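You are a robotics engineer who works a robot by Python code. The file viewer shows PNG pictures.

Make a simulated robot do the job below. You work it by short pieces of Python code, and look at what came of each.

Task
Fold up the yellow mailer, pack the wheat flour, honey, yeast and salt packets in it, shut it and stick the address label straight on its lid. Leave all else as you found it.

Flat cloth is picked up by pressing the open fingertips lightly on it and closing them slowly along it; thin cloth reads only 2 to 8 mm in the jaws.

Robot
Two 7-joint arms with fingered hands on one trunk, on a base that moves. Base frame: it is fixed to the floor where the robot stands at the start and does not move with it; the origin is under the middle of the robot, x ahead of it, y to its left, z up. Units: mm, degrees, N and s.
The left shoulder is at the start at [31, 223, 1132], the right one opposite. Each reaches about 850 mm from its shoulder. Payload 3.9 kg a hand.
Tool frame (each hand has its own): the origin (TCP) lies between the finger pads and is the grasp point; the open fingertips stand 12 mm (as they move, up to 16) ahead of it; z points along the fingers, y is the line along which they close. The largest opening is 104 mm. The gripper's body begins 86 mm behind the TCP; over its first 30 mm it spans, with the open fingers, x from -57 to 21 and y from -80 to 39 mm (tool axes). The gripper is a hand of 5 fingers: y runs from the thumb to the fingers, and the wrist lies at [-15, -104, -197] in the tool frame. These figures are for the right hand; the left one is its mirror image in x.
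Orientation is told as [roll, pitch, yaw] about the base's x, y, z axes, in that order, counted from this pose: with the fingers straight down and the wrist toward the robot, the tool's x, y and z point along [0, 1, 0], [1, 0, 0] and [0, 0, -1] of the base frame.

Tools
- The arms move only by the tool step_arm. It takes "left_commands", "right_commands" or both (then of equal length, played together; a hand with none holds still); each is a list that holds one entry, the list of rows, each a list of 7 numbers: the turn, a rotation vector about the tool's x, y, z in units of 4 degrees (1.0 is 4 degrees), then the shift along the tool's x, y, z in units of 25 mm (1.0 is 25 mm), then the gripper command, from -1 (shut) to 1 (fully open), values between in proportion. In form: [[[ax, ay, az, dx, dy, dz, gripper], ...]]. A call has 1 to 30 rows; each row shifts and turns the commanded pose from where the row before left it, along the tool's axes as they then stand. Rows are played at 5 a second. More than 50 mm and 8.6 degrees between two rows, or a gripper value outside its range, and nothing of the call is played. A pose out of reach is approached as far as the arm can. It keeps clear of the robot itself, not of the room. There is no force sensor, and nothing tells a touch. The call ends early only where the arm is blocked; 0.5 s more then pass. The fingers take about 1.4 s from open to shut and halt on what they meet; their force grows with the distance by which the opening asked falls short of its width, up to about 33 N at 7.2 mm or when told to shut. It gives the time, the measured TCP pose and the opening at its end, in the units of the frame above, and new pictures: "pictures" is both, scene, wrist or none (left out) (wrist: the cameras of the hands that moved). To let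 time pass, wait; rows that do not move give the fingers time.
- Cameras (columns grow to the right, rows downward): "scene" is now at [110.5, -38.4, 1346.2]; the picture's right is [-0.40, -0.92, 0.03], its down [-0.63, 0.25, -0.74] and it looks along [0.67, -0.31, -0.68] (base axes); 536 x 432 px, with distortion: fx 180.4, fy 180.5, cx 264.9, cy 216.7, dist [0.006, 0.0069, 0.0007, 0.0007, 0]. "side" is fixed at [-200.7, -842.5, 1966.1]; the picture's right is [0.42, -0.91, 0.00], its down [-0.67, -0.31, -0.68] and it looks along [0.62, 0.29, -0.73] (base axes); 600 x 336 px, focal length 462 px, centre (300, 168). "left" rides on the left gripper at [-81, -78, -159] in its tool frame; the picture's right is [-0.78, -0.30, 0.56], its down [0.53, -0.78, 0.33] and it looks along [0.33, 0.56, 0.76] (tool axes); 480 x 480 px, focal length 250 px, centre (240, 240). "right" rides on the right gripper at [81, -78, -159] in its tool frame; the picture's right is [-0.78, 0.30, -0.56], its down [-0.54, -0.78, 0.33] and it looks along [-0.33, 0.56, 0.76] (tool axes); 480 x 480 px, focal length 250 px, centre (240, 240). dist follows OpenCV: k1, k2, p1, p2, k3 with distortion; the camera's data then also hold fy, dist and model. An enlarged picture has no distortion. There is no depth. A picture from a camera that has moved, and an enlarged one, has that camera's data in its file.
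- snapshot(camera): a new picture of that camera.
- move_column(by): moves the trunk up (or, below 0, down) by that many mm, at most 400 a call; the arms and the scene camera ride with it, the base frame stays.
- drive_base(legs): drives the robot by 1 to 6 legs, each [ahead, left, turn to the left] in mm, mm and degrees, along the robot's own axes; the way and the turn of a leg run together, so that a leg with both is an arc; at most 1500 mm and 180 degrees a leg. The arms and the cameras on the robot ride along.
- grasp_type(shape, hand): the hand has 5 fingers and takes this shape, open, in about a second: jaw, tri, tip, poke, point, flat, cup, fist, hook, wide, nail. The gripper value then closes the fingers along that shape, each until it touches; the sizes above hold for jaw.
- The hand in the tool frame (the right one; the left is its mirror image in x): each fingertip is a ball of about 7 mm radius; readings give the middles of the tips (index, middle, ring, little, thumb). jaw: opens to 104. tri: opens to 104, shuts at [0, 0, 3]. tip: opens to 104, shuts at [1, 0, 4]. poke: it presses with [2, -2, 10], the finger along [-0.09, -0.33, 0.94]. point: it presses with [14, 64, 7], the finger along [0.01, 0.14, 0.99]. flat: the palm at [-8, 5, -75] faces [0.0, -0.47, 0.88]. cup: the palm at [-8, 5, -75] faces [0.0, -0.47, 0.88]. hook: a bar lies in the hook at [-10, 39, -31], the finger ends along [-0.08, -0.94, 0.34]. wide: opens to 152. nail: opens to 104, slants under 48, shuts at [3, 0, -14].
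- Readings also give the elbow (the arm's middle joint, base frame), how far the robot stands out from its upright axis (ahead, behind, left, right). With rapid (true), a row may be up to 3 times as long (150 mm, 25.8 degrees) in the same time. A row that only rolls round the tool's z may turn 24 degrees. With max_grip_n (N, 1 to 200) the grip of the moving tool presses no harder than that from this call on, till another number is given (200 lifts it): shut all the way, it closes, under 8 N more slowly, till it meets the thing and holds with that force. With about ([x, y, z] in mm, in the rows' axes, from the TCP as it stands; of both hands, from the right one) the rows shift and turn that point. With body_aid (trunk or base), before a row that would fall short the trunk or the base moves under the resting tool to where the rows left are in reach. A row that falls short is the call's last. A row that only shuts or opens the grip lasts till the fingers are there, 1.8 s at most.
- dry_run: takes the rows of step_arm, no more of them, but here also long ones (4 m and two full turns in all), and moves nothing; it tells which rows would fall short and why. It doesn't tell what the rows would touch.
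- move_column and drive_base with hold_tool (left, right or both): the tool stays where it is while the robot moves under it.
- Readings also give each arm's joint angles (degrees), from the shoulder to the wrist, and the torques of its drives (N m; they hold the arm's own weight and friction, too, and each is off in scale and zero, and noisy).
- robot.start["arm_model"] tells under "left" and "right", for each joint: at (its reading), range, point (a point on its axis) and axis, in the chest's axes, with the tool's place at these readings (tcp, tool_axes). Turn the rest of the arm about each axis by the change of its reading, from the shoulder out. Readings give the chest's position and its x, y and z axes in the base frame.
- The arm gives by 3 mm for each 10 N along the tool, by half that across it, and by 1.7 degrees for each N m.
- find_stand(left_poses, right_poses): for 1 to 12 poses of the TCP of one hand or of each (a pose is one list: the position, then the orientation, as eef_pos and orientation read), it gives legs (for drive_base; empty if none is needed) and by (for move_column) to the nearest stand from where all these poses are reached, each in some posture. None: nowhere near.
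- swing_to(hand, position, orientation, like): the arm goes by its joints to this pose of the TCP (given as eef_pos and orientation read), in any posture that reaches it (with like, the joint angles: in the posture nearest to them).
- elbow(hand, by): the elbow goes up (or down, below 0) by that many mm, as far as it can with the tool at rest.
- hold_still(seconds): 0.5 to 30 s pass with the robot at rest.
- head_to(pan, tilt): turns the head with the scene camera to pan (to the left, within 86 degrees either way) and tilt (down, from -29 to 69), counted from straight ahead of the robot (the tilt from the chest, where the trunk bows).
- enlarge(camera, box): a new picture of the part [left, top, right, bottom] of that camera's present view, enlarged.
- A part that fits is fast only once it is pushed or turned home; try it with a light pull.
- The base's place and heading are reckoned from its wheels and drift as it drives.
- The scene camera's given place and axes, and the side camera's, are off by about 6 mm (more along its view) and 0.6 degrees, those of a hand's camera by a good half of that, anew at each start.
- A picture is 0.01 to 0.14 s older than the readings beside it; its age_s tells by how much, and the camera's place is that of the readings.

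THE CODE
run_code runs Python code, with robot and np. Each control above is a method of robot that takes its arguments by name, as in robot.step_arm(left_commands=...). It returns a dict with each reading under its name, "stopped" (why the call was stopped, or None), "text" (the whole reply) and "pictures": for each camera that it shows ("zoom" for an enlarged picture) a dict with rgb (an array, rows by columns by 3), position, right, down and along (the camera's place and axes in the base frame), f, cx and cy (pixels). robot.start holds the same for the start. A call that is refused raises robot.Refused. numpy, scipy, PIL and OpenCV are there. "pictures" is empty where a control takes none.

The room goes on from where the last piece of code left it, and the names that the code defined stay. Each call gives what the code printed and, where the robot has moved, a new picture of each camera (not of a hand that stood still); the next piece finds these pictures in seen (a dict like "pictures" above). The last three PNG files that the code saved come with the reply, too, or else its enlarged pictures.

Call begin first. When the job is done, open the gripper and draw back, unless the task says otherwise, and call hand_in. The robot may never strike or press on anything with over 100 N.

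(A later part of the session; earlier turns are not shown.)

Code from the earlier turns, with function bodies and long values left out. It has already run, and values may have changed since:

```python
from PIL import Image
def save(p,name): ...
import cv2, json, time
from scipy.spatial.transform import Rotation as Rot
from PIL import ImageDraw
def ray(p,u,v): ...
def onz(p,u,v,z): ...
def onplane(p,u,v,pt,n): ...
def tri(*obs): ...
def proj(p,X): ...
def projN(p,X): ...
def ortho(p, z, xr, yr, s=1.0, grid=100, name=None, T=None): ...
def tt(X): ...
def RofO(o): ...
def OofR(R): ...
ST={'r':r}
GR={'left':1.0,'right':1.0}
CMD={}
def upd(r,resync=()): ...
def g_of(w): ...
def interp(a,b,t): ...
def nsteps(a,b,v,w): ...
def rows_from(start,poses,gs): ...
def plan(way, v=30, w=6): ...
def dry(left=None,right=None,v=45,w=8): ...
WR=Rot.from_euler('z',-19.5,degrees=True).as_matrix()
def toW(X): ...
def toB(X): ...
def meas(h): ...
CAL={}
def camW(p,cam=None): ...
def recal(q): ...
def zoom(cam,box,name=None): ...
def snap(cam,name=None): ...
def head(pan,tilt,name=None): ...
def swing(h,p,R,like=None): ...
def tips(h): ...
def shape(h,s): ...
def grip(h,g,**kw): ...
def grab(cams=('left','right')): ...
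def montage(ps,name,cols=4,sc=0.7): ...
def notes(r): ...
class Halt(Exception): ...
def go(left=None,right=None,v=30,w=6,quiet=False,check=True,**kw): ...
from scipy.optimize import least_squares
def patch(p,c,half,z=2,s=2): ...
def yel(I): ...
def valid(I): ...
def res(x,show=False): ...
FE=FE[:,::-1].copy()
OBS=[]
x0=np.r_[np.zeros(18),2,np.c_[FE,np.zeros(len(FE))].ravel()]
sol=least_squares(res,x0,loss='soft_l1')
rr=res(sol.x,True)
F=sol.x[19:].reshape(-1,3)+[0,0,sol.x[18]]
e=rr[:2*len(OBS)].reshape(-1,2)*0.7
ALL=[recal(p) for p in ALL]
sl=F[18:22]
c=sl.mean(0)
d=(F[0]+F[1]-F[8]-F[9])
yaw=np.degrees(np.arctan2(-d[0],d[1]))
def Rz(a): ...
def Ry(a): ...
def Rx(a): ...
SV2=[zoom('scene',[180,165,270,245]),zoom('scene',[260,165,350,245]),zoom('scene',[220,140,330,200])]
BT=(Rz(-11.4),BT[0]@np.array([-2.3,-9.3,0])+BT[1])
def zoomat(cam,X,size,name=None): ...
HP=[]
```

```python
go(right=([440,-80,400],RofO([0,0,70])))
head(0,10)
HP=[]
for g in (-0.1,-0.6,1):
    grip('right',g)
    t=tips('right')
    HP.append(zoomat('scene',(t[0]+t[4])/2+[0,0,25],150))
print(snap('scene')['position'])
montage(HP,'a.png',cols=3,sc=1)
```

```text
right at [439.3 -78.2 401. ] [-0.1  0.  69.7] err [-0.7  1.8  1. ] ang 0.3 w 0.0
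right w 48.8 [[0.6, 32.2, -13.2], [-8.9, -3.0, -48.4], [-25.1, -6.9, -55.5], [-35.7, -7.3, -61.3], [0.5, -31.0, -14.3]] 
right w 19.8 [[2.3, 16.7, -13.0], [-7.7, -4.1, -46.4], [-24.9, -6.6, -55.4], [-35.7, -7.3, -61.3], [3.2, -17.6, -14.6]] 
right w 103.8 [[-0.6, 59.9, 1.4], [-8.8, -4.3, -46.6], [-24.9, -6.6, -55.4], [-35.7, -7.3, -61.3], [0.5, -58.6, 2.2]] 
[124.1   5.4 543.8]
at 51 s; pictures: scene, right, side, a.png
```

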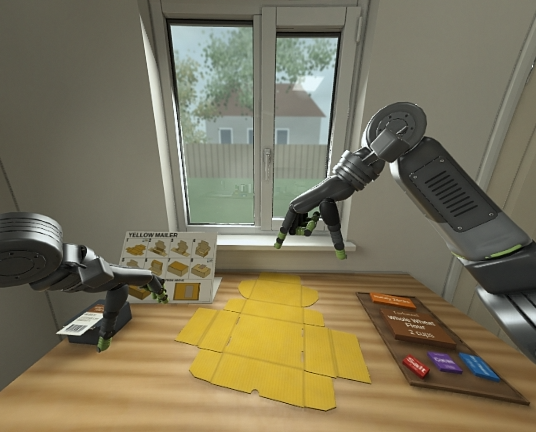

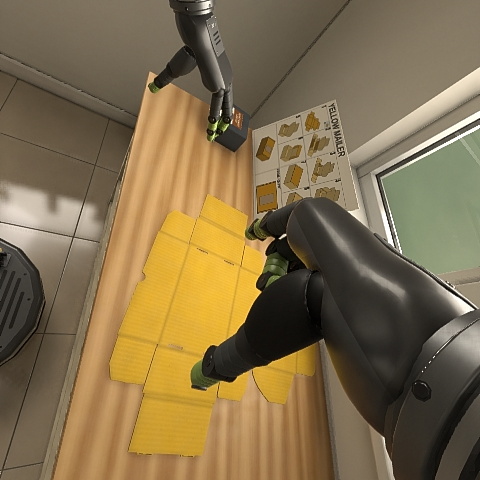

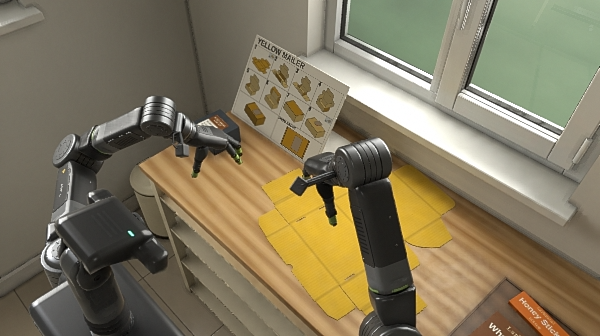

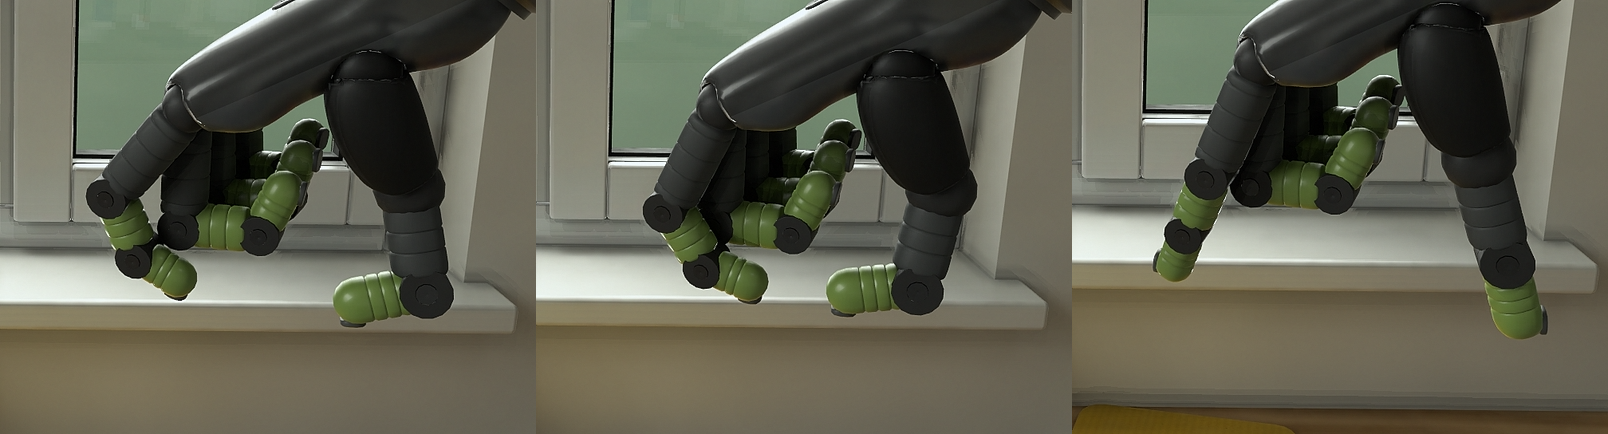

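```python
shape('right','jaw'); head(0,45)
def B2W(p,T=None):
    T=T or BT; return T[0]@np.array(p,float)+T[1]
def bpose(p,o,T=None):
    T=T or BT; return (B2W(p,T),T[0]@RofO(o))
def sync(*hs):
    for h in hs or ('left','right'): CMD[h]=meas(h)
go(right=([500,-190,200],RofO([0,0,20])))
sync()
go(left=bpose([0,160,60],[0,0,-10]),right=bpose([0,-160,60],[0,0,20]))
sync()
go(left=bpose([0,160,22],[0,0,-10]),right=bpose([0,-160,22],[0,0,20]),v=15)
def tq(h): return np.array(ST['r'][h+'_joint torques'])
for h in GR: print(h,tips(h),ST['r'][h+'_joint torques'])
print(ST['r']['text'])
```

```text
right jaw [[5.7, 57.2, 3.3], [-11.5, 55.6, 4.1], [-28.2, 53.1, 1.8], [-44.5, 49.1, -15.2], [0.0, -59.7, 2.1]] 102.3
right at [ 499.5 -190.9  199.7] [ 0.  -0.4 19.7] err [-0.5 -0.9 -0.3] ang 0.5 w 103.5
left at [647.2 151.6  60.1] [ -0.   -0.3 -21.1] err [1.2 1.1 0.1] ang 0.4 w 103.6
right at [ 583.8 -162.9   60.4] [-0.1  0.3  8.6] err [1.  0.2 0.4] ang 0.3 w 103.5
left at [644.2 148.9  23.9] [ -0.1   0.4 -21.7] err [-1.9 -1.7  1.9] ang 0.5 w 103.6
right at [ 582.1 -161.2   21.3] [-0.1 -0.1  8.5] err [-0.7  1.9 -0.7] ang 0.2 w 103.5
left [[695.6 122.4  20. ]
 [702.9 136.5  20. ]
 [709.8 152.2  23.2]
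 [713.  168.4  42. ]
 [589.2 171.5  22.7]] [17.88, -0.99, 3.56, 4.75, -0.21, 0.75, 0.13]
right [[ 639.2 -146.5   18.3]
 [ 643.  -163.8   17.8]
 [ 645.7 -179.3   21.8]
 [ 641.9 -195.9   39.8]
 [ 523.8 -170.5   18.9]] [15.31, 2.32, 6.9, 2.14, -0.63, 0.5, 0.1]
time: 60.0
left_eef_pos: [618.8, -500.0, 873.9]
left_orientation: [-0.1, 0.4, -41.2]
left_width: 103.6
left_shape: jaw
left_fingertips: [[-5.6, 57.6, 3.5], [10.3, 59.2, 3.5], [27.4, 59.7, 0.2], [43.6, 56.6, -18.6], [0.7, -59.4, 1.6]]
left_joint angles: [72.6, 29.6, -63.4, 74.6, 56.6, -64.1, 18.6]
left_joint torques: [17.88, -0.99, 3.56, 4.75, -0.21, 0.75, 0.13]
left_elbow: [375.6, -174.2, 1034.4]
right_eef_pos: [456.8, -771.6, 871.3]
right_orientation: [-0.1, -0.1, -11.0]
right_width: 103.5
right_shape: jaw
right_fingertips: [[6.1, 58.6, 3.1], [-11.5, 59.8, 3.6], [-27.3, 60.2, -0.3], [-43.1, 54.0, -18.3], [-0.5, -59.0, 2.3]]
right_joint angles: [71.4, 40.3, -68.8, 96.0, 47.2, -70.4, 45.9]
right_joint torques: [15.31, 2.32, 6.9, 2.14, -0.63, 0.5, 0.1]
right_elbow: [85.8, -909.4, 1036.4]
left joints allow a turn about the tool's z of: [60.0, -110.0]
right joints allow a turn about the tool's z of: [140.0, -120.0]
trunk travel left (down, up): [-250.0, 141.0]
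robot x, y, heading: [-38.2, -425.2, -19.5]
stands out: [724.0, 393.0, 448.0, 497.0]
chest position: [-43.7, -420.0, 1135.2]
chest axes: [[0.9413, -0.3289, -0.0756], [0.3298, 0.944, 0.0002], [0.0713, -0.0251, 0.9971]]
head pan, tilt: [-0.1, 45.0]
at 60 s; pictures: scene, right, left, side
```

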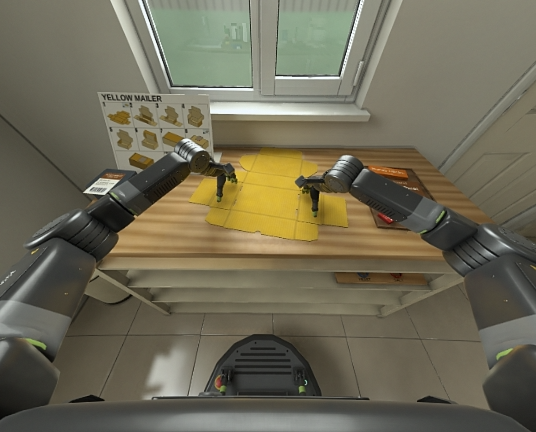

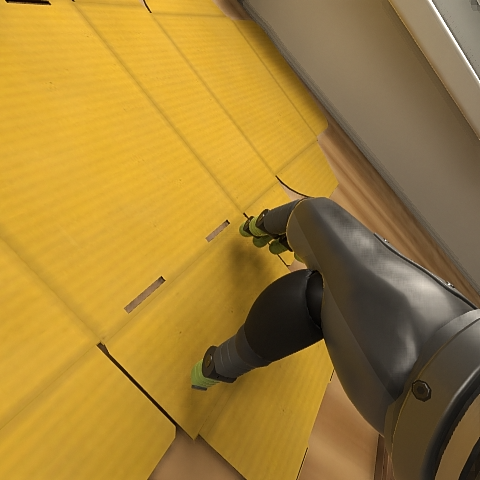

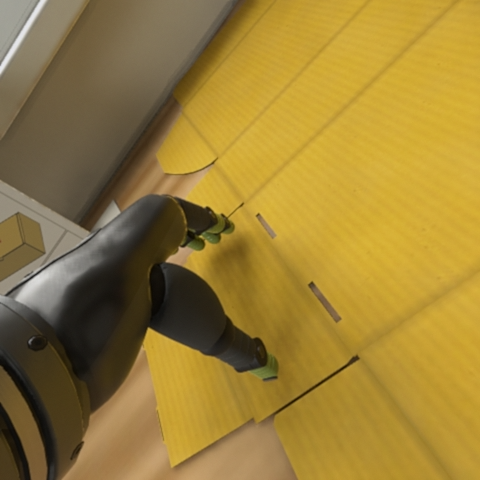

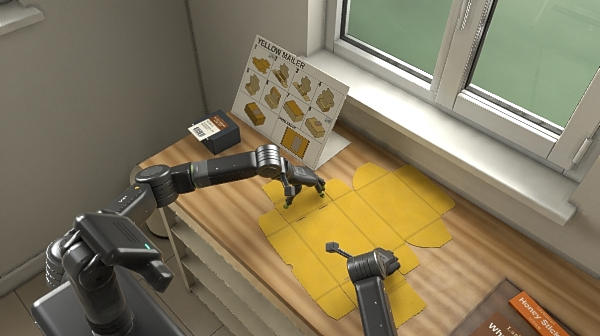

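```python
AM=robot.start['arm_model']
def chest():
    r=ST['r']; return WR.T@np.array(r['chest axes']).T, toW(r['chest position'])
def fk(h,q,C=None):
    m=AM[h]; R=np.eye(3); t=np.zeros(3); ax=[];pt=[]
    for i in range(7):
        a=np.array(m['axis'][i]); a/=np.linalg.norm(a); p=np.array(m['point'][i])
        ax.append(R@a); pt.append(R@p+t)
        Ri=Rot.from_rotvec(a*np.radians(q[i]-m['at'][i])).as_matrix()
        t=t+R@(p-Ri@p); R=R@Ri
    Cr,Cp=C or chest()
    return Cr@(R@np.array(m['tcp'])+t)+Cp, Cr@R@np.array(m['tool_axes']).T, np.array(ax)@Cr.T, np.array(pt)@Cr.T+Cp
for h in GR:
    p,R,ax,pt=fk(h,ST['r'][h+'_joint angles']); print(h,p,meas(h)[0],OofR(R))
def srv(h):
    import re
    d=robot.dry_run(**{h+'_commands':[[[0,0,0,0,0,0,GR[h]]]]})
    l=[x for x in d['text'].split('\n') if x.startswith(h+' fingertips')][0]
    X=np.array([toW(x) for x in json.loads(l.split(': ')[1])])
    return (X-tips(h)).mean(0)
for h in GR: print(h,'srv-meas',srv(h),'CMD-meas',CMD[h][0]-meas(h)[0])
for z in (16,14,13,12,11):
    go(left=bpose([0,160,z],[0,0,-10]),right=bpose([0,-160,z],[0,0,20]),quiet=True)
    for h in GR: print(z,h,meas(h)[0],tips(h)[:,2],np.array(ST['r'][h+'_fingertips'])[[0,1,4]].ravel(),ST['r'][h+'_joint torques'])
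for h in GR: print(h,'srv-meas',srv(h),'CMD-meas',CMD[h][0]-meas(h)[0])
```

```text
left [643.  150.7  24.6] [644.2 148.9  23.9] [ -0.2   0.4 -21.7]
right [ 582.  -160.9   24.2] [ 582.1 -161.2   21.3] [-0.2 -0.3  8.6]
left srv-meas [ 0.   1.7 -1.4] CMD-meas [ 1.9  1.7 -1.9]
right srv-meas [ 0.6 -1.5 -0.5] CMD-meas [ 0.7 -1.9  0.7]
16 left [644.3 149.7  16.7] [12.8 12.8 16.  34.8 15.5] [ -5.6  57.6   3.5  10.3  59.2   3.5   0.7 -59.4   1.6] [17.66, -0.76, 3.65, 4.95, -0.3, 0.83, 0.13]
16 right [ 582.8 -161.8   14.2] [11.2 10.7 14.7 32.7 11.8] [  6.1  58.6   3.1 -11.5  59.8   3.6  -0.5 -59.    2.3] [15.92, 2.09, 7.04, 2.11, -0.41, 0.49, -0.03]
14 left [644.3 149.7  15.2] [11.3 11.3 14.5 33.3 14. ] [ -5.6  57.6   3.5  10.3  59.2   3.5   0.7 -59.4   1.6] [17.75, -0.52, 3.87, 4.3, -0.19, 0.8, 0.06]
14 right [ 581.3 -162.    14.4] [11.5 11.  15.  33.  11.9] [  6.1  58.6   3.1 -11.5  59.8   3.6  -0.5 -59.    2.3] [14.34, 2.36, 6.51, 2.29, -0.53, 0.49, 0.08]
13 left [644.1 149.6  14.7] [11.1 11.1 14.3 33.  13.2] [ -5.6  57.6   3.5  10.3  59.2   3.5   0.7 -59.4   1.6] [16.5, -0.73, 3.31, 4.76, -0.21, 0.64, 0.19]
13 right [ 581.6 -162.2   14.1] [11.5 11.  15.  32.9 11.1] [  6.1  58.6   3.1 -11.5  59.8   3.6  -0.4 -59.2   2.5] [14.44, 1.84, 6.1, 1.32, -0.45, 0.44, -0.02]
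12 left [644.1 149.8  14.9] [11.4 11.4 14.6 33.3 13.3] [ -5.6  57.6   3.5  10.3  59.2   3.5   0.7 -59.4   1.6] [15.63, -0.77, 3.04, 4.31, -0.15, 0.51, 0.14]
12 right [ 581.4 -161.7   13.9] [11.4 10.9 14.9 32.8 10.8] [  6.1  58.6   3.1 -11.5  59.8   3.6  -0.4 -59.2   2.5] [13.6, 2.83, 5.55, 1.34, -0.44, 0.34, 0.08]
11 left [644.7 149.8  14.7] [11.3 11.3 14.6 33.3 13. ] [ -5.6  57.6   3.5  10.3  59.2   3.5   0.7 -59.4   1.6] [16.14, -1.43, 2.6, 3.65, -0.15, 0.56, 0.06]
11 right [ 582.1 -162.6   12.7] [10.3  9.9 13.8 32.1  9.5] [  6.1  58.6   3.1 -11.5  59.8   3.6  -0.4 -59.2   2.5] [12.6, 1.91, 5.18, 0.85, -0.31, 0.25, 0.06]
left srv-meas [-0.5  0.7 -3.5] CMD-meas [ 1.3  0.8 -3.7]
right srv-meas [ 0.6 -0.1 -3.3] CMD-meas [ 0.7 -0.5 -1.7]
at 63 s; pictures: scene, right, left, side
```

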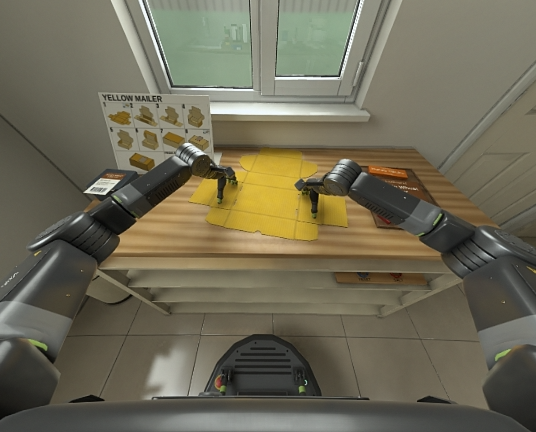

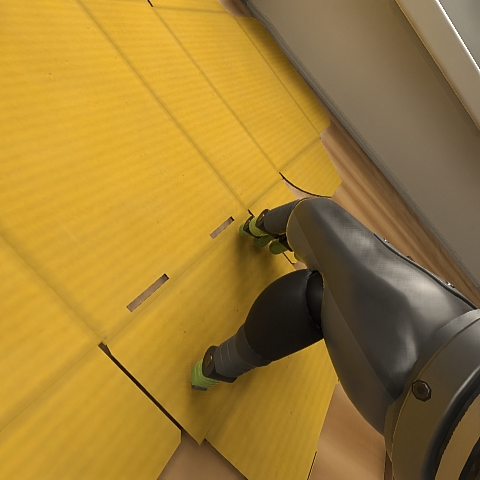

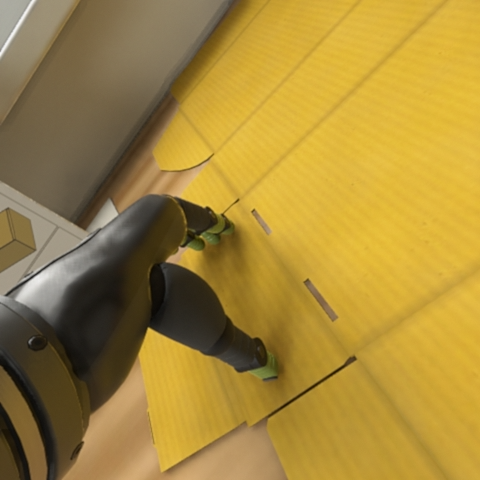

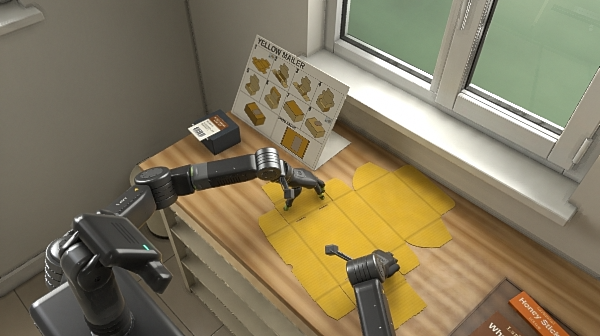

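```python
for h in GR: CMD[h]=(meas(h)[0]+srv(h),CMD[h][1])
way={'left':[],'right':[]}
T0=BT
for t in np.linspace(0.2,1,5):
    Tt=(Rz(-11.4*(1-t)),T0[1]*(1-t)+np.array([505,0,0])*t)
    way['left'].append(bpose([0,160,10.5],[0,0,-10],Tt)); way['right'].append(bpose([0,-160,10.5],[0,0,20],Tt))
go(**way,v=10)
BT=Tt
go(left=bpose([0,160,60],[0,0,-10]),right=bpose([0,-160,60],[0,0,20]))
go(left=bpose([0,230,150],[0,0,-30]),right=bpose([0,-230,150],[0,0,30]))
Zs=zoom('scene',[170,150,370,300],'b.png')
ortho(Zs,3,(320,920),(-330,330),1.5,grid=50,name='a.png')
```

```text
left at [504.4 159.2  14.4] [ -0.1  -0.4 -10.4] err [-0.6 -0.8  3.9] ang 0.6 w 103.3
right at [ 508.  -159.4   13.5] [-0.1 -1.  19.8] err [3.  0.6 3. ] ang 1.0 w 103.8
left at [504.2 159.8  59.3] [  0.2   0.3 -10.3] err [-0.8 -0.2 -0.7] ang 0.5 w 104.1
right at [ 505.7 -160.4   60.9] [ 0.  -0.3 19.9] err [ 0.7 -0.4  0.9] ang 0.3 w 103.7
left at [504.8 231.5 152.8] [ -0.1   0.3 -30.3] err [-0.2  1.5  2.8] ang 0.4 w 104.1
right at [ 503.  -231.1  148.4] [-0.1 -0.1 29.7] err [-2.  -1.1 -1.6] ang 0.3 w 103.7
at 70 s; pictures: scene, right, left, side, b.png, a.png
```

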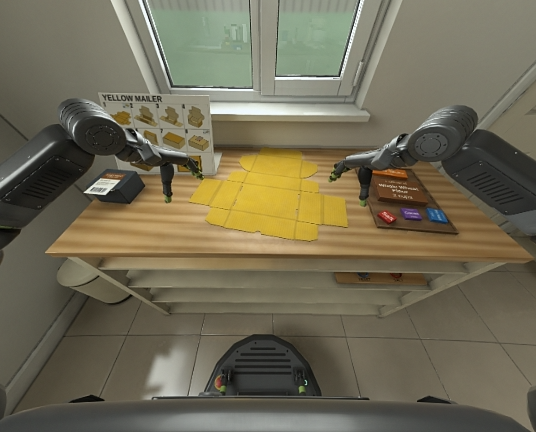

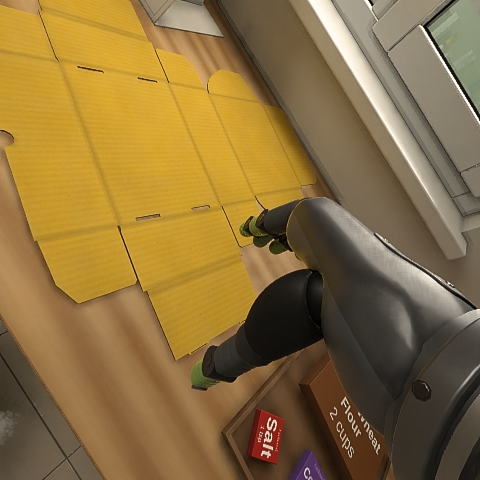

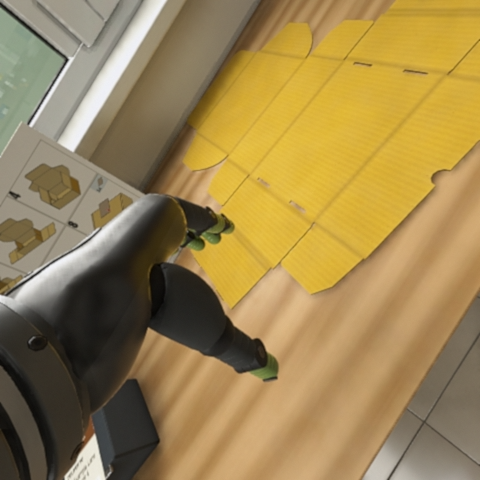

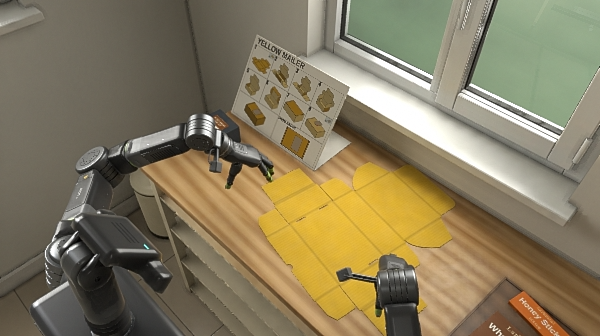

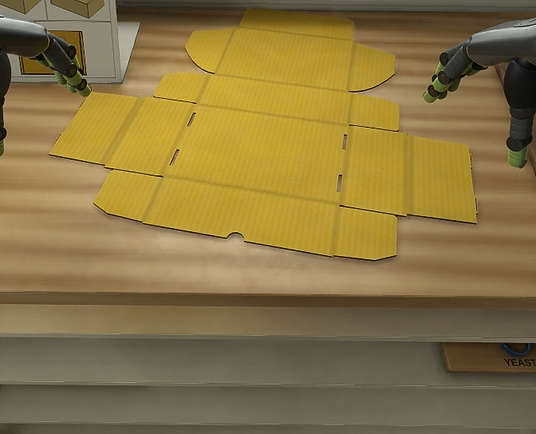

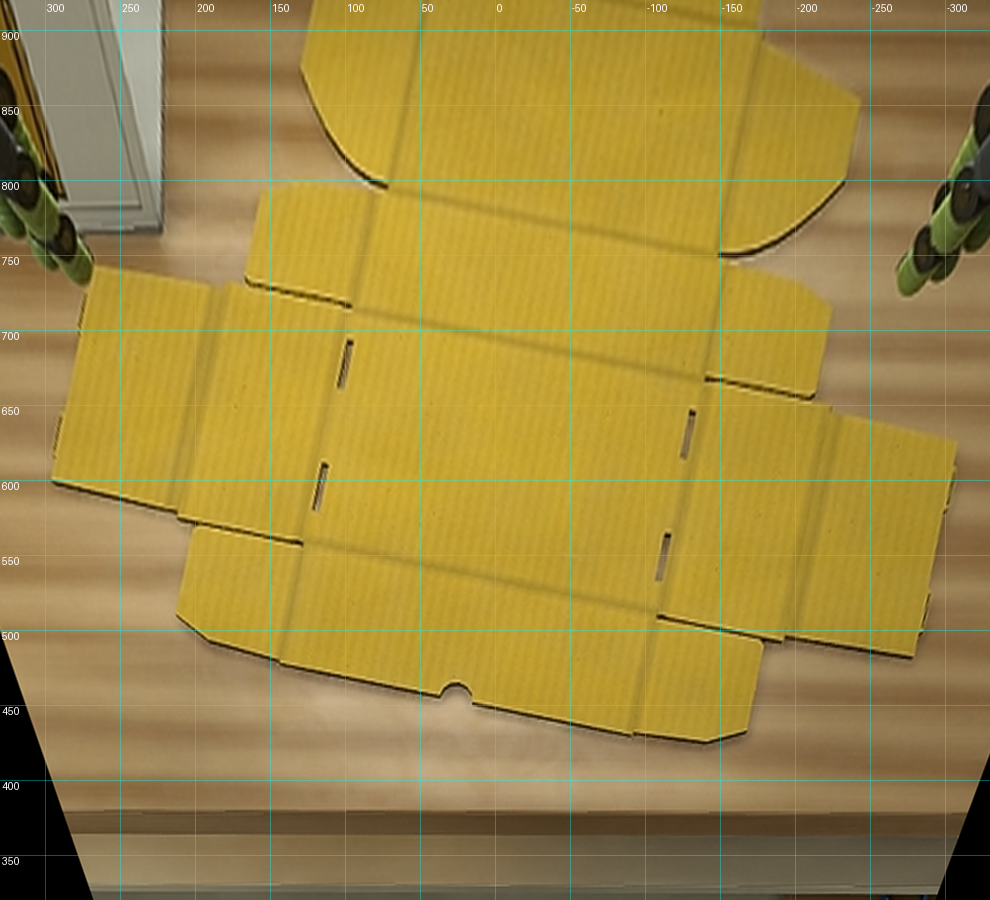

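```python
BT=T0
for h in GR: shape(h,'tip')
def at(X,R,pt): return (np.array(X,float)-R@np.array(pt,float),R)
def bat(X,o,pt,T=None):
    T=T or BT; R=T[0]@(RofO(o) if np.shape(o)==(3,) else o); return at(B2W(X,T),R,pt)
IDX=[0,58.5,2]; THB=[0,-58.7,2]
oL=[0,-6,0]; oR=[0,-6,10]
print((RofO(oL)@IDX),(RofO(oL)@THB))
```

```text
left tip [[-0.1, 58.0, 2.2], [9.5, -2.6, -41.5], [25.2, -7.0, -53.8], [36.0, -9.3, -57.4], [0.2, -59.5, 2.4]] 103.2
right tip [[0.6, 56.9, 3.1], [-9.0, -2.5, -41.3], [-24.9, -6.7, -49.6], [-36.6, -9.3, -57.3], [0.2, -58.9, 1.9]] 102.2
[58.4  0.   4.1] [-58.2   0.   -8.1]
at 71 s; pictures: scene, side
```

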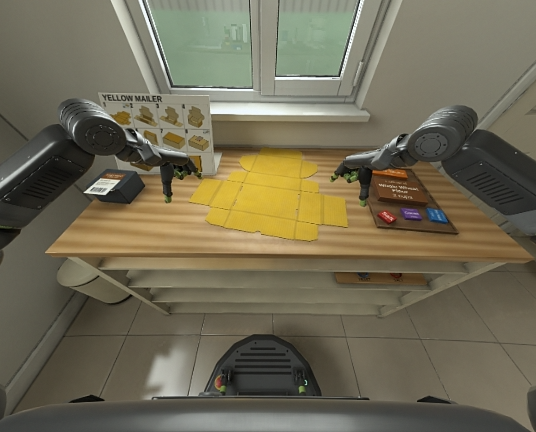

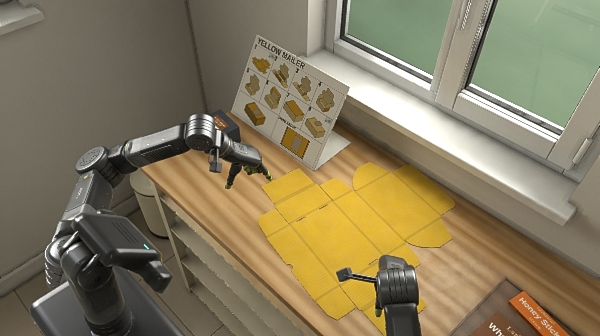

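```python
oL=[0,5,0]; oR=[0,5,15]
go(left=bat([90,207,50],oL,IDX),right=bat([90,-207,50],oR,IDX))
go(left=bat([90,207,14],oL,IDX),right=bat([90,-207,14],oR,IDX),v=15)
for z in (8,6):
    go(left=bat([90,207,z],oL,IDX),right=bat([90,-207,z],oR,IDX),v=15)
    for h in GR: print(h,tips(h)[[0,4]].ravel(),tq(h))
def w2b(X,T=None):
    T=T or BT; return (np.array(X)-T[1])@T[0]
a=zoomat('left',tips('left')[0],100); b=zoomat('right',tips('right')[0],100); montage([a,b],'a.png',sc=1)
```

```text
left at [686.6 190.6  58.6] [  0.2   5.2 -11.8] err [0.1 0.3 1.5] ang 0.5 w 104.3
right at [ 601.9 -232.4   58.7] [-0.2  5.   3.8] err [-1.8 -1.8  1.6] ang 0.3 w 102.2
left at [686.1 190.1  19.5] [  0.3   5.1 -11.8] err [-0.5 -0.2 -1.6] ang 0.5 w 104.3
right at [ 603.3 -230.9   21.4] [-0.3  5.   3.8] err [-0.4 -0.3  0.3] ang 0.4 w 102.2
left at [685.7 190.8  13.6] [  0.2   5.1 -11.8] err [-0.8  0.5 -1.5] ang 0.5 w 104.3
right at [ 602.6 -230.8   14.5] [-0.3  5.   3.8] err [-1.1 -0.2 -0.6] ang 0.4 w 102.2
left [741.9 179.2   6.1 627.1 202.9  16.9] [18.8 -0.7  2.9  5.  -0.2  0.6  0.1]
right [ 658.9 -226.5    6.4  542.6 -234.7   16.9] [16.4  2.   6.8  2.  -0.5  0.4  0.1]
left at [685.2 189.9  12.3] [  0.2   5.  -11.9] err [-1.4 -0.4 -0.8] ang 0.6 w 104.3
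right at [ 603.3 -230.9   13.7] [-0.3  4.9  3.9] err [-0.4 -0.3  0.6] ang 0.5 w 102.3
left [741.4 178.2   4.9 626.6 202.1  15.5] [18.2 -1.3  2.8  4.3 -0.2  0.6  0.1]
right [ 659.5 -226.4    5.7  543.3 -234.9   16. ] [15.4  2.9  6.6  1.6 -0.4  0.5  0. ]
at 76 s; pictures: scene, right, left, side, a.png
```

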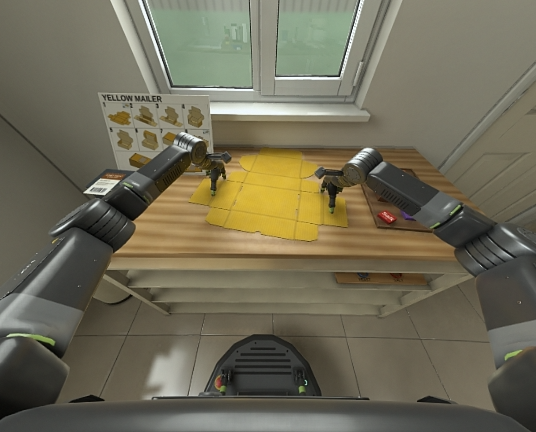

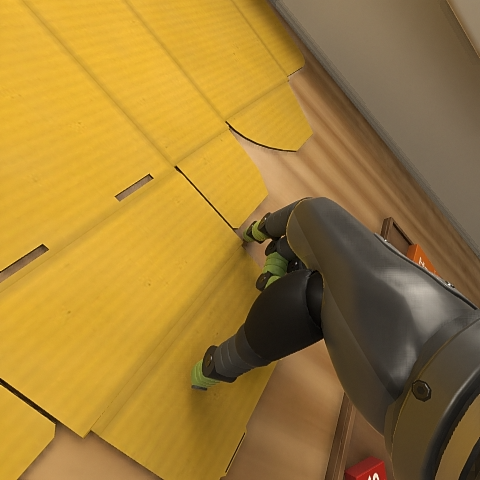

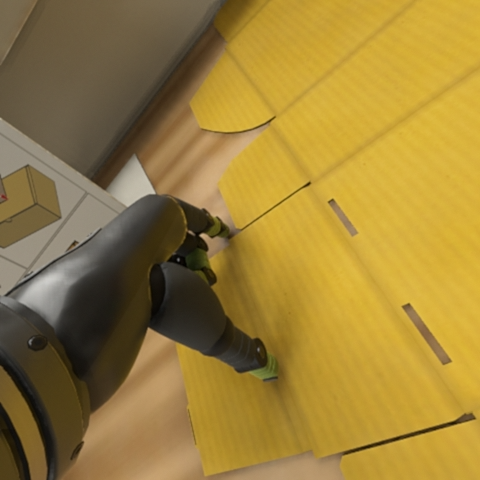

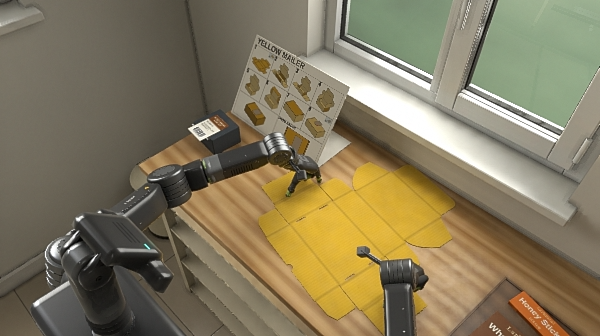

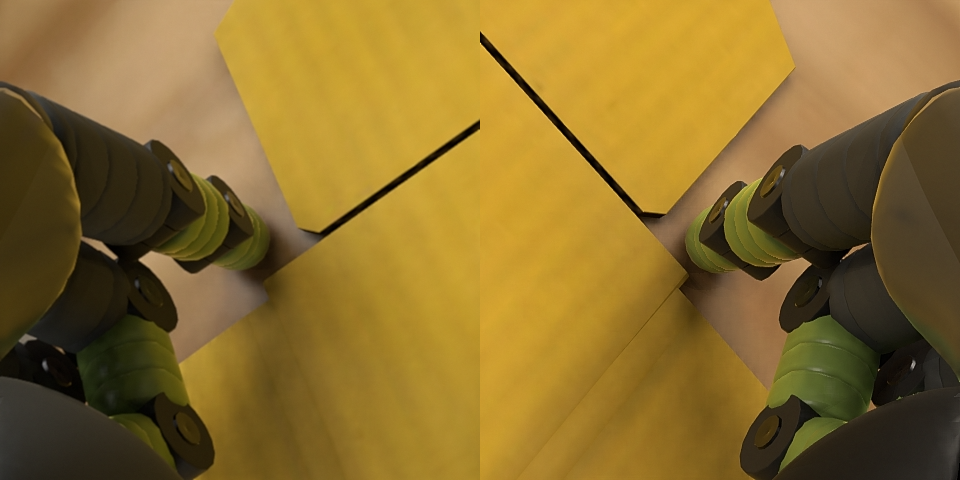

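```python
go(left=bat([88,202.5,5.5],oL,IDX),right=bat([88,-202.5,5.5],oR,IDX),v=5,quiet=True)
way={'left':[],'right':[]}
for t in np.linspace(0.1,0.5,5):
    Tt=(Rz(-11.4*(1-min(1,t*1.5))),T0[1]*(1-t)+np.array([500,0,0])*t)
    way['left'].append(bat([85,202.5,5.5],oL,IDX,Tt)); way['right'].append(bat([85,-202.5,5.5],oR,IDX,Tt))
go(**way,v=6)
a=zoomat('left',tips('left')[0],100); b=zoomat('right',tips('right')[0],100); montage([a,b],'a.png',sc=1)
```

```text
left at [594.4 198.9  14.4] [ 0.3  5.1 -3.1] err [0.3 1.1 1.8] ang 0.4 w 97.1
right at [ 576.3 -221.8   12.4] [ 0.   4.8 12.2] err [ 1.1  0.1 -0.2] ang 0.2 w 95.5
at 80 s; pictures: scene, right, left, side, a.png
```

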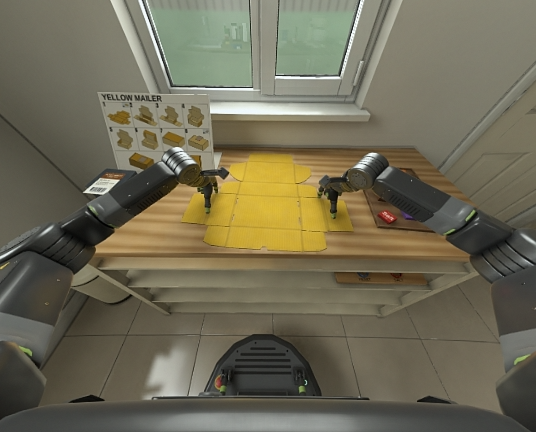

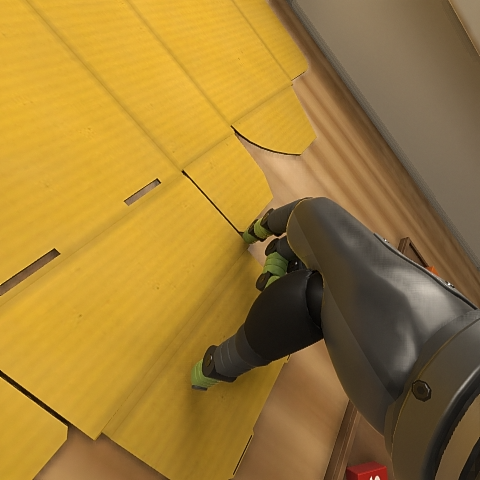

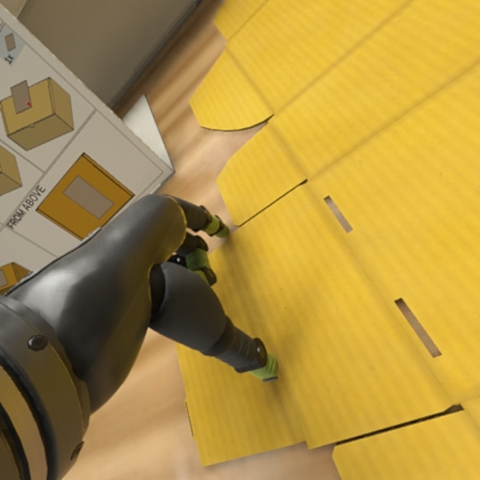

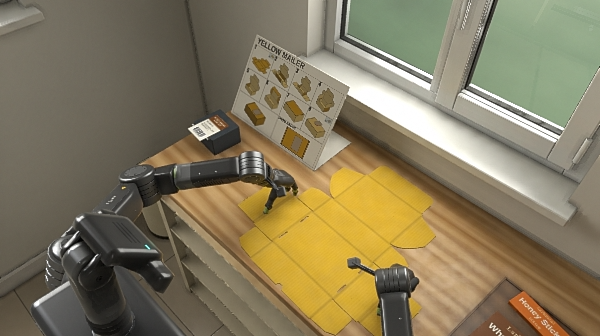

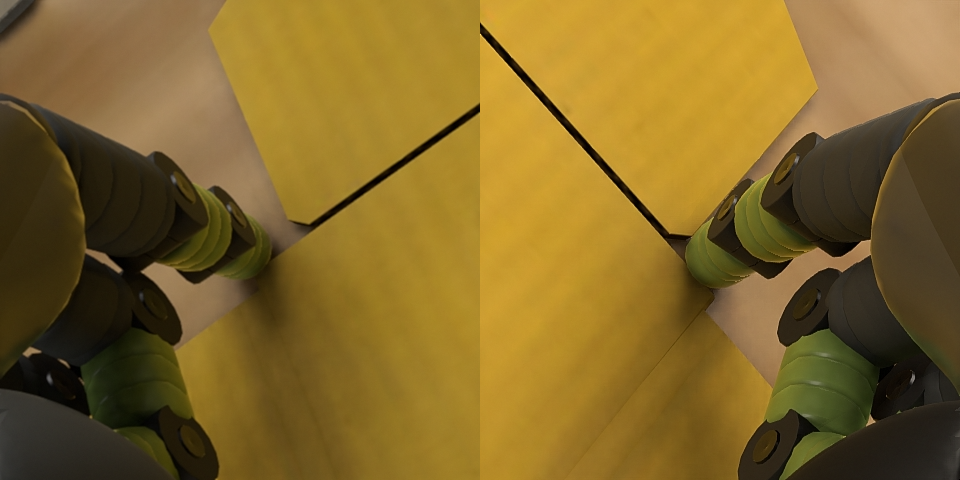

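```python
print(ST['r']['left_fingertips'],ST['r']['right_fingertips'])
way={'left':[],'right':[]}
for t in np.linspace(0.6,1,5):
    Tt=(Rz(-11.4*(1-min(1,t*1.5))),T0[1]*(1-t)+np.array([505,0,0])*t)
    way['left'].append(bat([85,202.5,5.8],oL,IDX,Tt)); way['right'].append(bat([85,-202.5,5.8],oR,IDX,Tt))
go(**way,v=8)
BT=Tt
go(left=bat([90,206,60],oL,IDX),right=bat([90,-206,60],oR,IDX),v=15)
go(left=bpose([0,250,150],[0,0,-30]),right=bpose([0,-250,150],[0,0,30]))
Zs=zoom('scene',[160,150,380,310],'b.png')
ortho(Zs,3,(320,920),(-330,330),1.5,grid=50,name='a.png')
```

```text
[[0.0, 58.3, 1.7], [8.8, -3.9, -46.9], [25.1, -7.9, -55.2], [36.8, -7.8, -62.1], [-0.2, -59.9, 2.0]] [[0.1, 58.6, 2.1], [-9.6, -4.3, -46.8], [-25.5, -7.4, -55.2], [-37.6, -9.5, -61.7], [0.1, -60.1, 2.8]]
left at [533.  203.8  15.2] [ 0.   4.8 -0.4] err [1.1 1.3 2.3] ang 0.4 w 92.4
right at [ 533.9 -217.8   15.2] [-0.1  4.6 15.3] err [ 0.  -0.2  2.3] ang 0.5 w 92.1
left at [538.3 207.4  67. ] [ 0.1  5.5 -0.3] err [ 1.4  1.4 -0.1] ang 0.6 w 99.5
right at [ 537.8 -221.2   68.3] [-0.3  5.  15.2] err [-1.1 -0.1  1.2] ang 0.4 w 99.2
left at [506.7 249.8 151.4] [  0.1   0.4 -30.3] err [ 1.7 -0.2  1.4] ang 0.5 w 99.5
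right at [ 503.5 -250.5  150.6] [-0.   0.1 30. ] err [-1.5 -0.5  0.6] ang 0.1 w 99.2
at 88 s; pictures: scene, right, left, side, b.png, a.png
```

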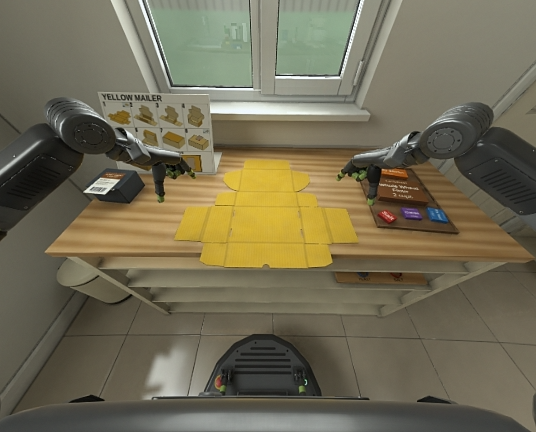

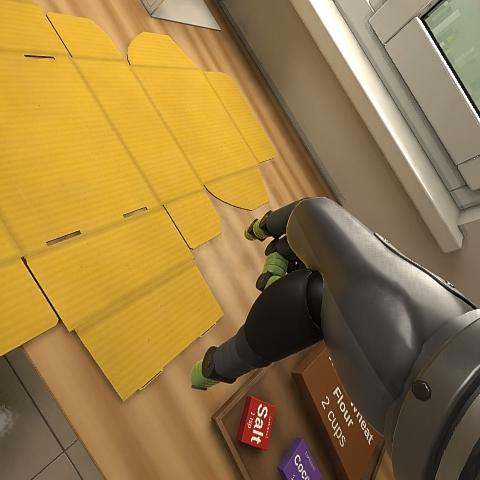

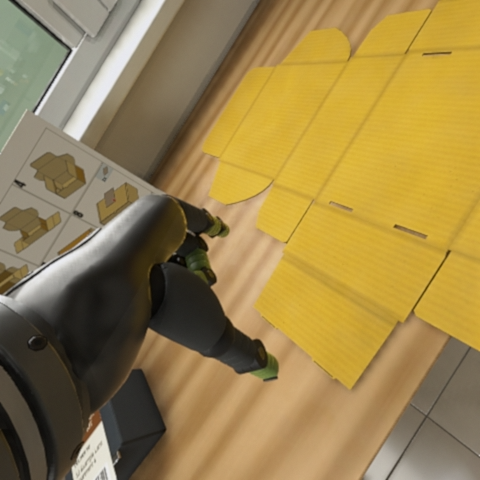

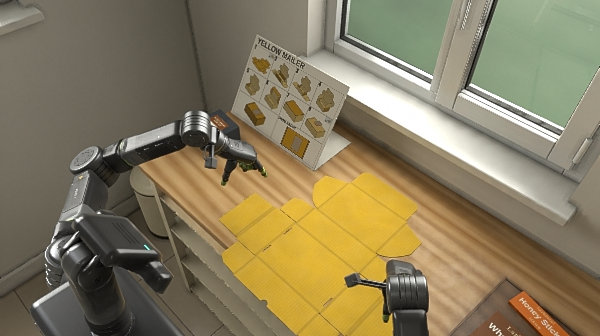

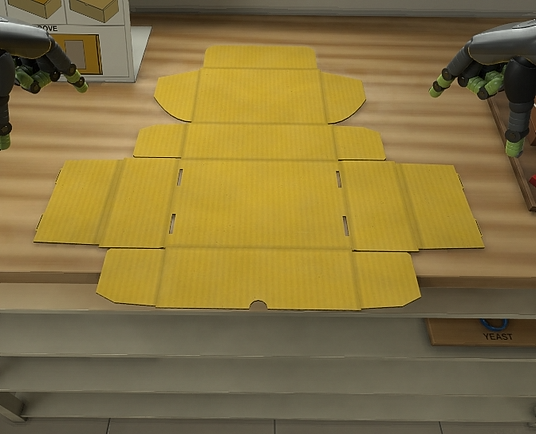

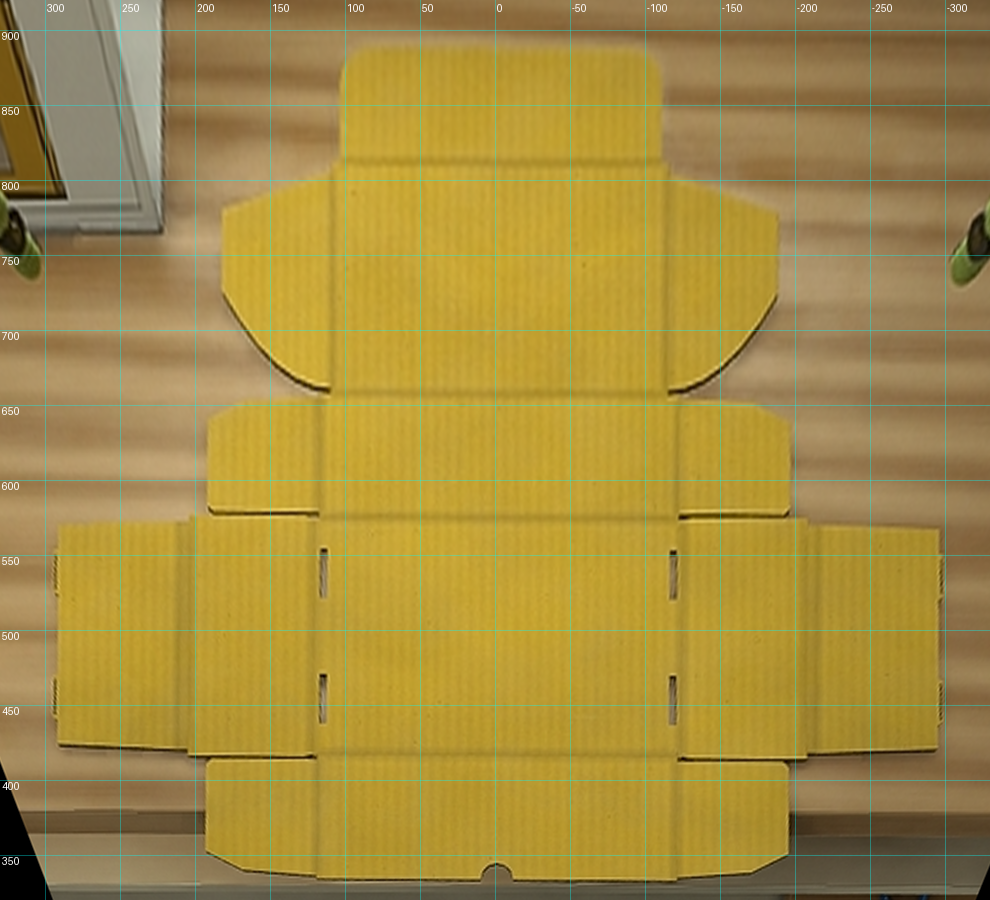

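```python
BT=(Rz(-0.3),np.array([496,-1.5,0]))
ZH=1.5
def mir(P,s): return [(x,y*s) for x,y in P]
PAN={'base':(None,None,None,[(-79,-123),(79,-123),(79,123),(-79,123)]),
 'F':('base',(-79,0),(0,1,0),[(-79,-120),(-162.5,-120),(-162.5,-10),(-153,0),(-162.5,10),(-162.5,120),(-79,120)]),
 'B':('base',(79,0),(0,-1,0),[(79,-120),(161.5,-120),(161.5,120),(79,120)]),
 'lid':('B',(161.5,0),(0,-1,0),[(161.5,-112),(316,-112),(316,112),(161.5,112)]),
 'tuck':('lid',(316,0),(0,-1,0),[(316,-107),(378,-107),(389,-101),(393,-90),(393,90),(389,101),(378,107),(316,107)])}
for s,n in ((1,'L'),(-1,'R')):
    PAN['F'+n]=('F',(0,120*s),(s,0,0),mir([(-81,120),(-81,191),(-84,194.5),(-143,194.5),(-156,169),(-160,120)],s))
    PAN['B'+n]=('B',(0,120*s),(s,0,0),mir([(81,120),(81,191),(84,194.5),(143,194.5),(156,169),(159,120)],s))
    PAN['S'+n]=('base',(0,123.5*s),(s,0,0),mir([(-80,123.5),(-80,206),(80,206),(80,123.5)],s))
    PAN['P'+n]=('S'+n,(0,206*s),(s,0,0),mir([(-77,206),(-77,213.5),(77,213.5),(77,206)],s))
    PAN['I'+n]=('P'+n,(0,213.5*s),(s,0,0),mir([(-77,213.5),(-73.5,293.5),(-56,293.5),(-56,296.5),(-27,296.5),(-27,293.5),(27,293.5),(27,296.5),(56,296.5),(56,293.5),(73.5,293.5),(77,213.5)],s))
    PAN['D'+n]=('lid',(0,112*s),(s,0,0),mir([(163,112),(164,123),(171,137),(186,155),(206,171),(227,185),(282,185),(310,112)],s))
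ANG={k:0. for k in PAN}
def ptf(k,A=None):
    A=A or ANG
    par,p,ax,_=PAN[k]
    if par is None: return np.eye(3),np.zeros(3)
    R,t=ptf(par,A); p=np.array([p[0],p[1],ZH]); Ri=Rot.from_rotvec(np.array(ax)*np.radians(A[k])).as_matrix()
    return R@Ri, t+R@(p-Ri@p)
def ppt(k,x,y,z=ZH,A=None):
    R,t=ptf(k,A); return R@np.array([x,y,z],float)+t
def overlay(p,name=None,A=None,T=None,keys=None,sc=2,extra=()):
    I=Image.fromarray(np.asarray(p['rgb']).astype(np.uint8)); I=I.resize((int(I.width*sc),int(I.height*sc)),Image.BICUBIC); D=ImageDraw.Draw(I,'RGBA')
    for k in keys or PAN:
        X=[B2W(ppt(k,x,y,ZH,A),T) for x,y in PAN[k][3]]
        if min((x-p['position'])@p['along'] for x in X)<10: continue
        P=[tuple((proj(p,x)+.5)*sc) for x in X]; D.line(P+P[:1],fill=(0,0,255,170),width=1)
    for X in extra:
        u,v=(proj(p,X)+.5)*sc; D.ellipse([u-3,v-3,u+3,v+3],outline=(255,0,0,255))
    if name: I.save(name)
    return I
overlay(Zs,'b.png')
go(right=([440,-80,400],RofO([0,0,70])))
head(0,10)
HP=[]
for s,g in (('flat',1),('flat',-1),('point',1),('poke',1),('hook',1),('jaw',-1),('tri',-1),('tip',-1)):
    shape('right',s)
    if g!=1: grip('right',g)
    HP.append(zoomat('scene',CMD['right'][0]+[0,0,60],260))
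montage(HP,'a.png',cols=4,sc=0.8)
```

```text
right at [438.8 -81.5 399. ] [-0.3  0.1 70.2] err [-1.2 -1.5 -1. ] ang 0.4 w 99.2
right flat [[12.3, 94.6, -21.9], [-11.9, 100.1, -12.8], [-32.6, 89.0, -16.9], [-57.3, 66.7, -28.2], [45.0, 54.0, -46.3]] 0.0
right flat [[11.0, 93.2, -19.7], [-10.3, 106.6, -18.6], [-33.2, 97.0, -24.5], [-54.8, 74.8, -36.1], [38.9, 56.3, -47.4]] 0.0
right w 0.0 [[11.0, 93.2, -19.7], [-10.3, 106.6, -18.6], [-33.2, 97.0, -24.5], [-54.8, 74.8, -36.1], [38.9, 56.3, -47.4]] 
right point [[13.9, 63.1, 1.1], [-10.0, -7.1, -55.2], [-25.2, -11.8, -58.6], [-36.3, -11.2, -60.7], [17.9, 33.7, -25.5]] 0.0
right poke [[0.8, 6.1, 4.8], [-9.0, -3.2, -42.1], [-24.8, -7.3, -51.0], [-38.0, -8.7, -55.6], [12.3, 1.0, -38.8]] 0.0
right hook [[7.8, 34.1, -16.0], [-9.4, 40.2, -8.5], [-29.6, 34.2, -12.9], [-48.3, 24.1, -28.8], [49.1, 48.7, -41.8]] 40.0
right jaw [[6.4, 56.7, 3.3], [-11.0, 58.4, 4.8], [-27.6, 58.8, 0.1], [-44.5, 54.4, -18.0], [5.7, -54.6, 3.1]] 96.9
right w 0.0 [[5.7, 3.9, 4.6], [-11.3, 2.1, 4.1], [-27.5, 4.5, -0.4], [-42.8, 6.1, -11.7], [-0.2, -5.2, 3.4]] 
right tri [[7.3, 55.3, 3.3], [-8.9, 56.6, 5.8], [-24.8, -7.8, -54.7], [-35.8, -9.2, -58.8], [0.1, -53.3, 3.7]] 98.2
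right w 20.8 [[7.5, 48.1, 5.5], [-8.5, 2.7, 4.5], [-24.5, -7.2, -55.6], [-36.3, -8.4, -62.1], [2.4, -2.1, 1.8]] 
right tip [[1.7, 56.7, 3.7], [-9.5, -3.3, -46.9], [-24.5, -7.2, -55.6], [-36.3, -8.4, -62.1], [0.0, -57.6, 2.1]] 96.0
right w 55.5 [[0.1, 45.8, 4.0], [-9.5, -3.3, -46.9], [-24.5, -7.2, -55.6], [-36.2, -8.0, -60.0], [0.0, -21.7, 2.9]]
at 118 s; pictures: scene, right, side, b.png, a.png
```

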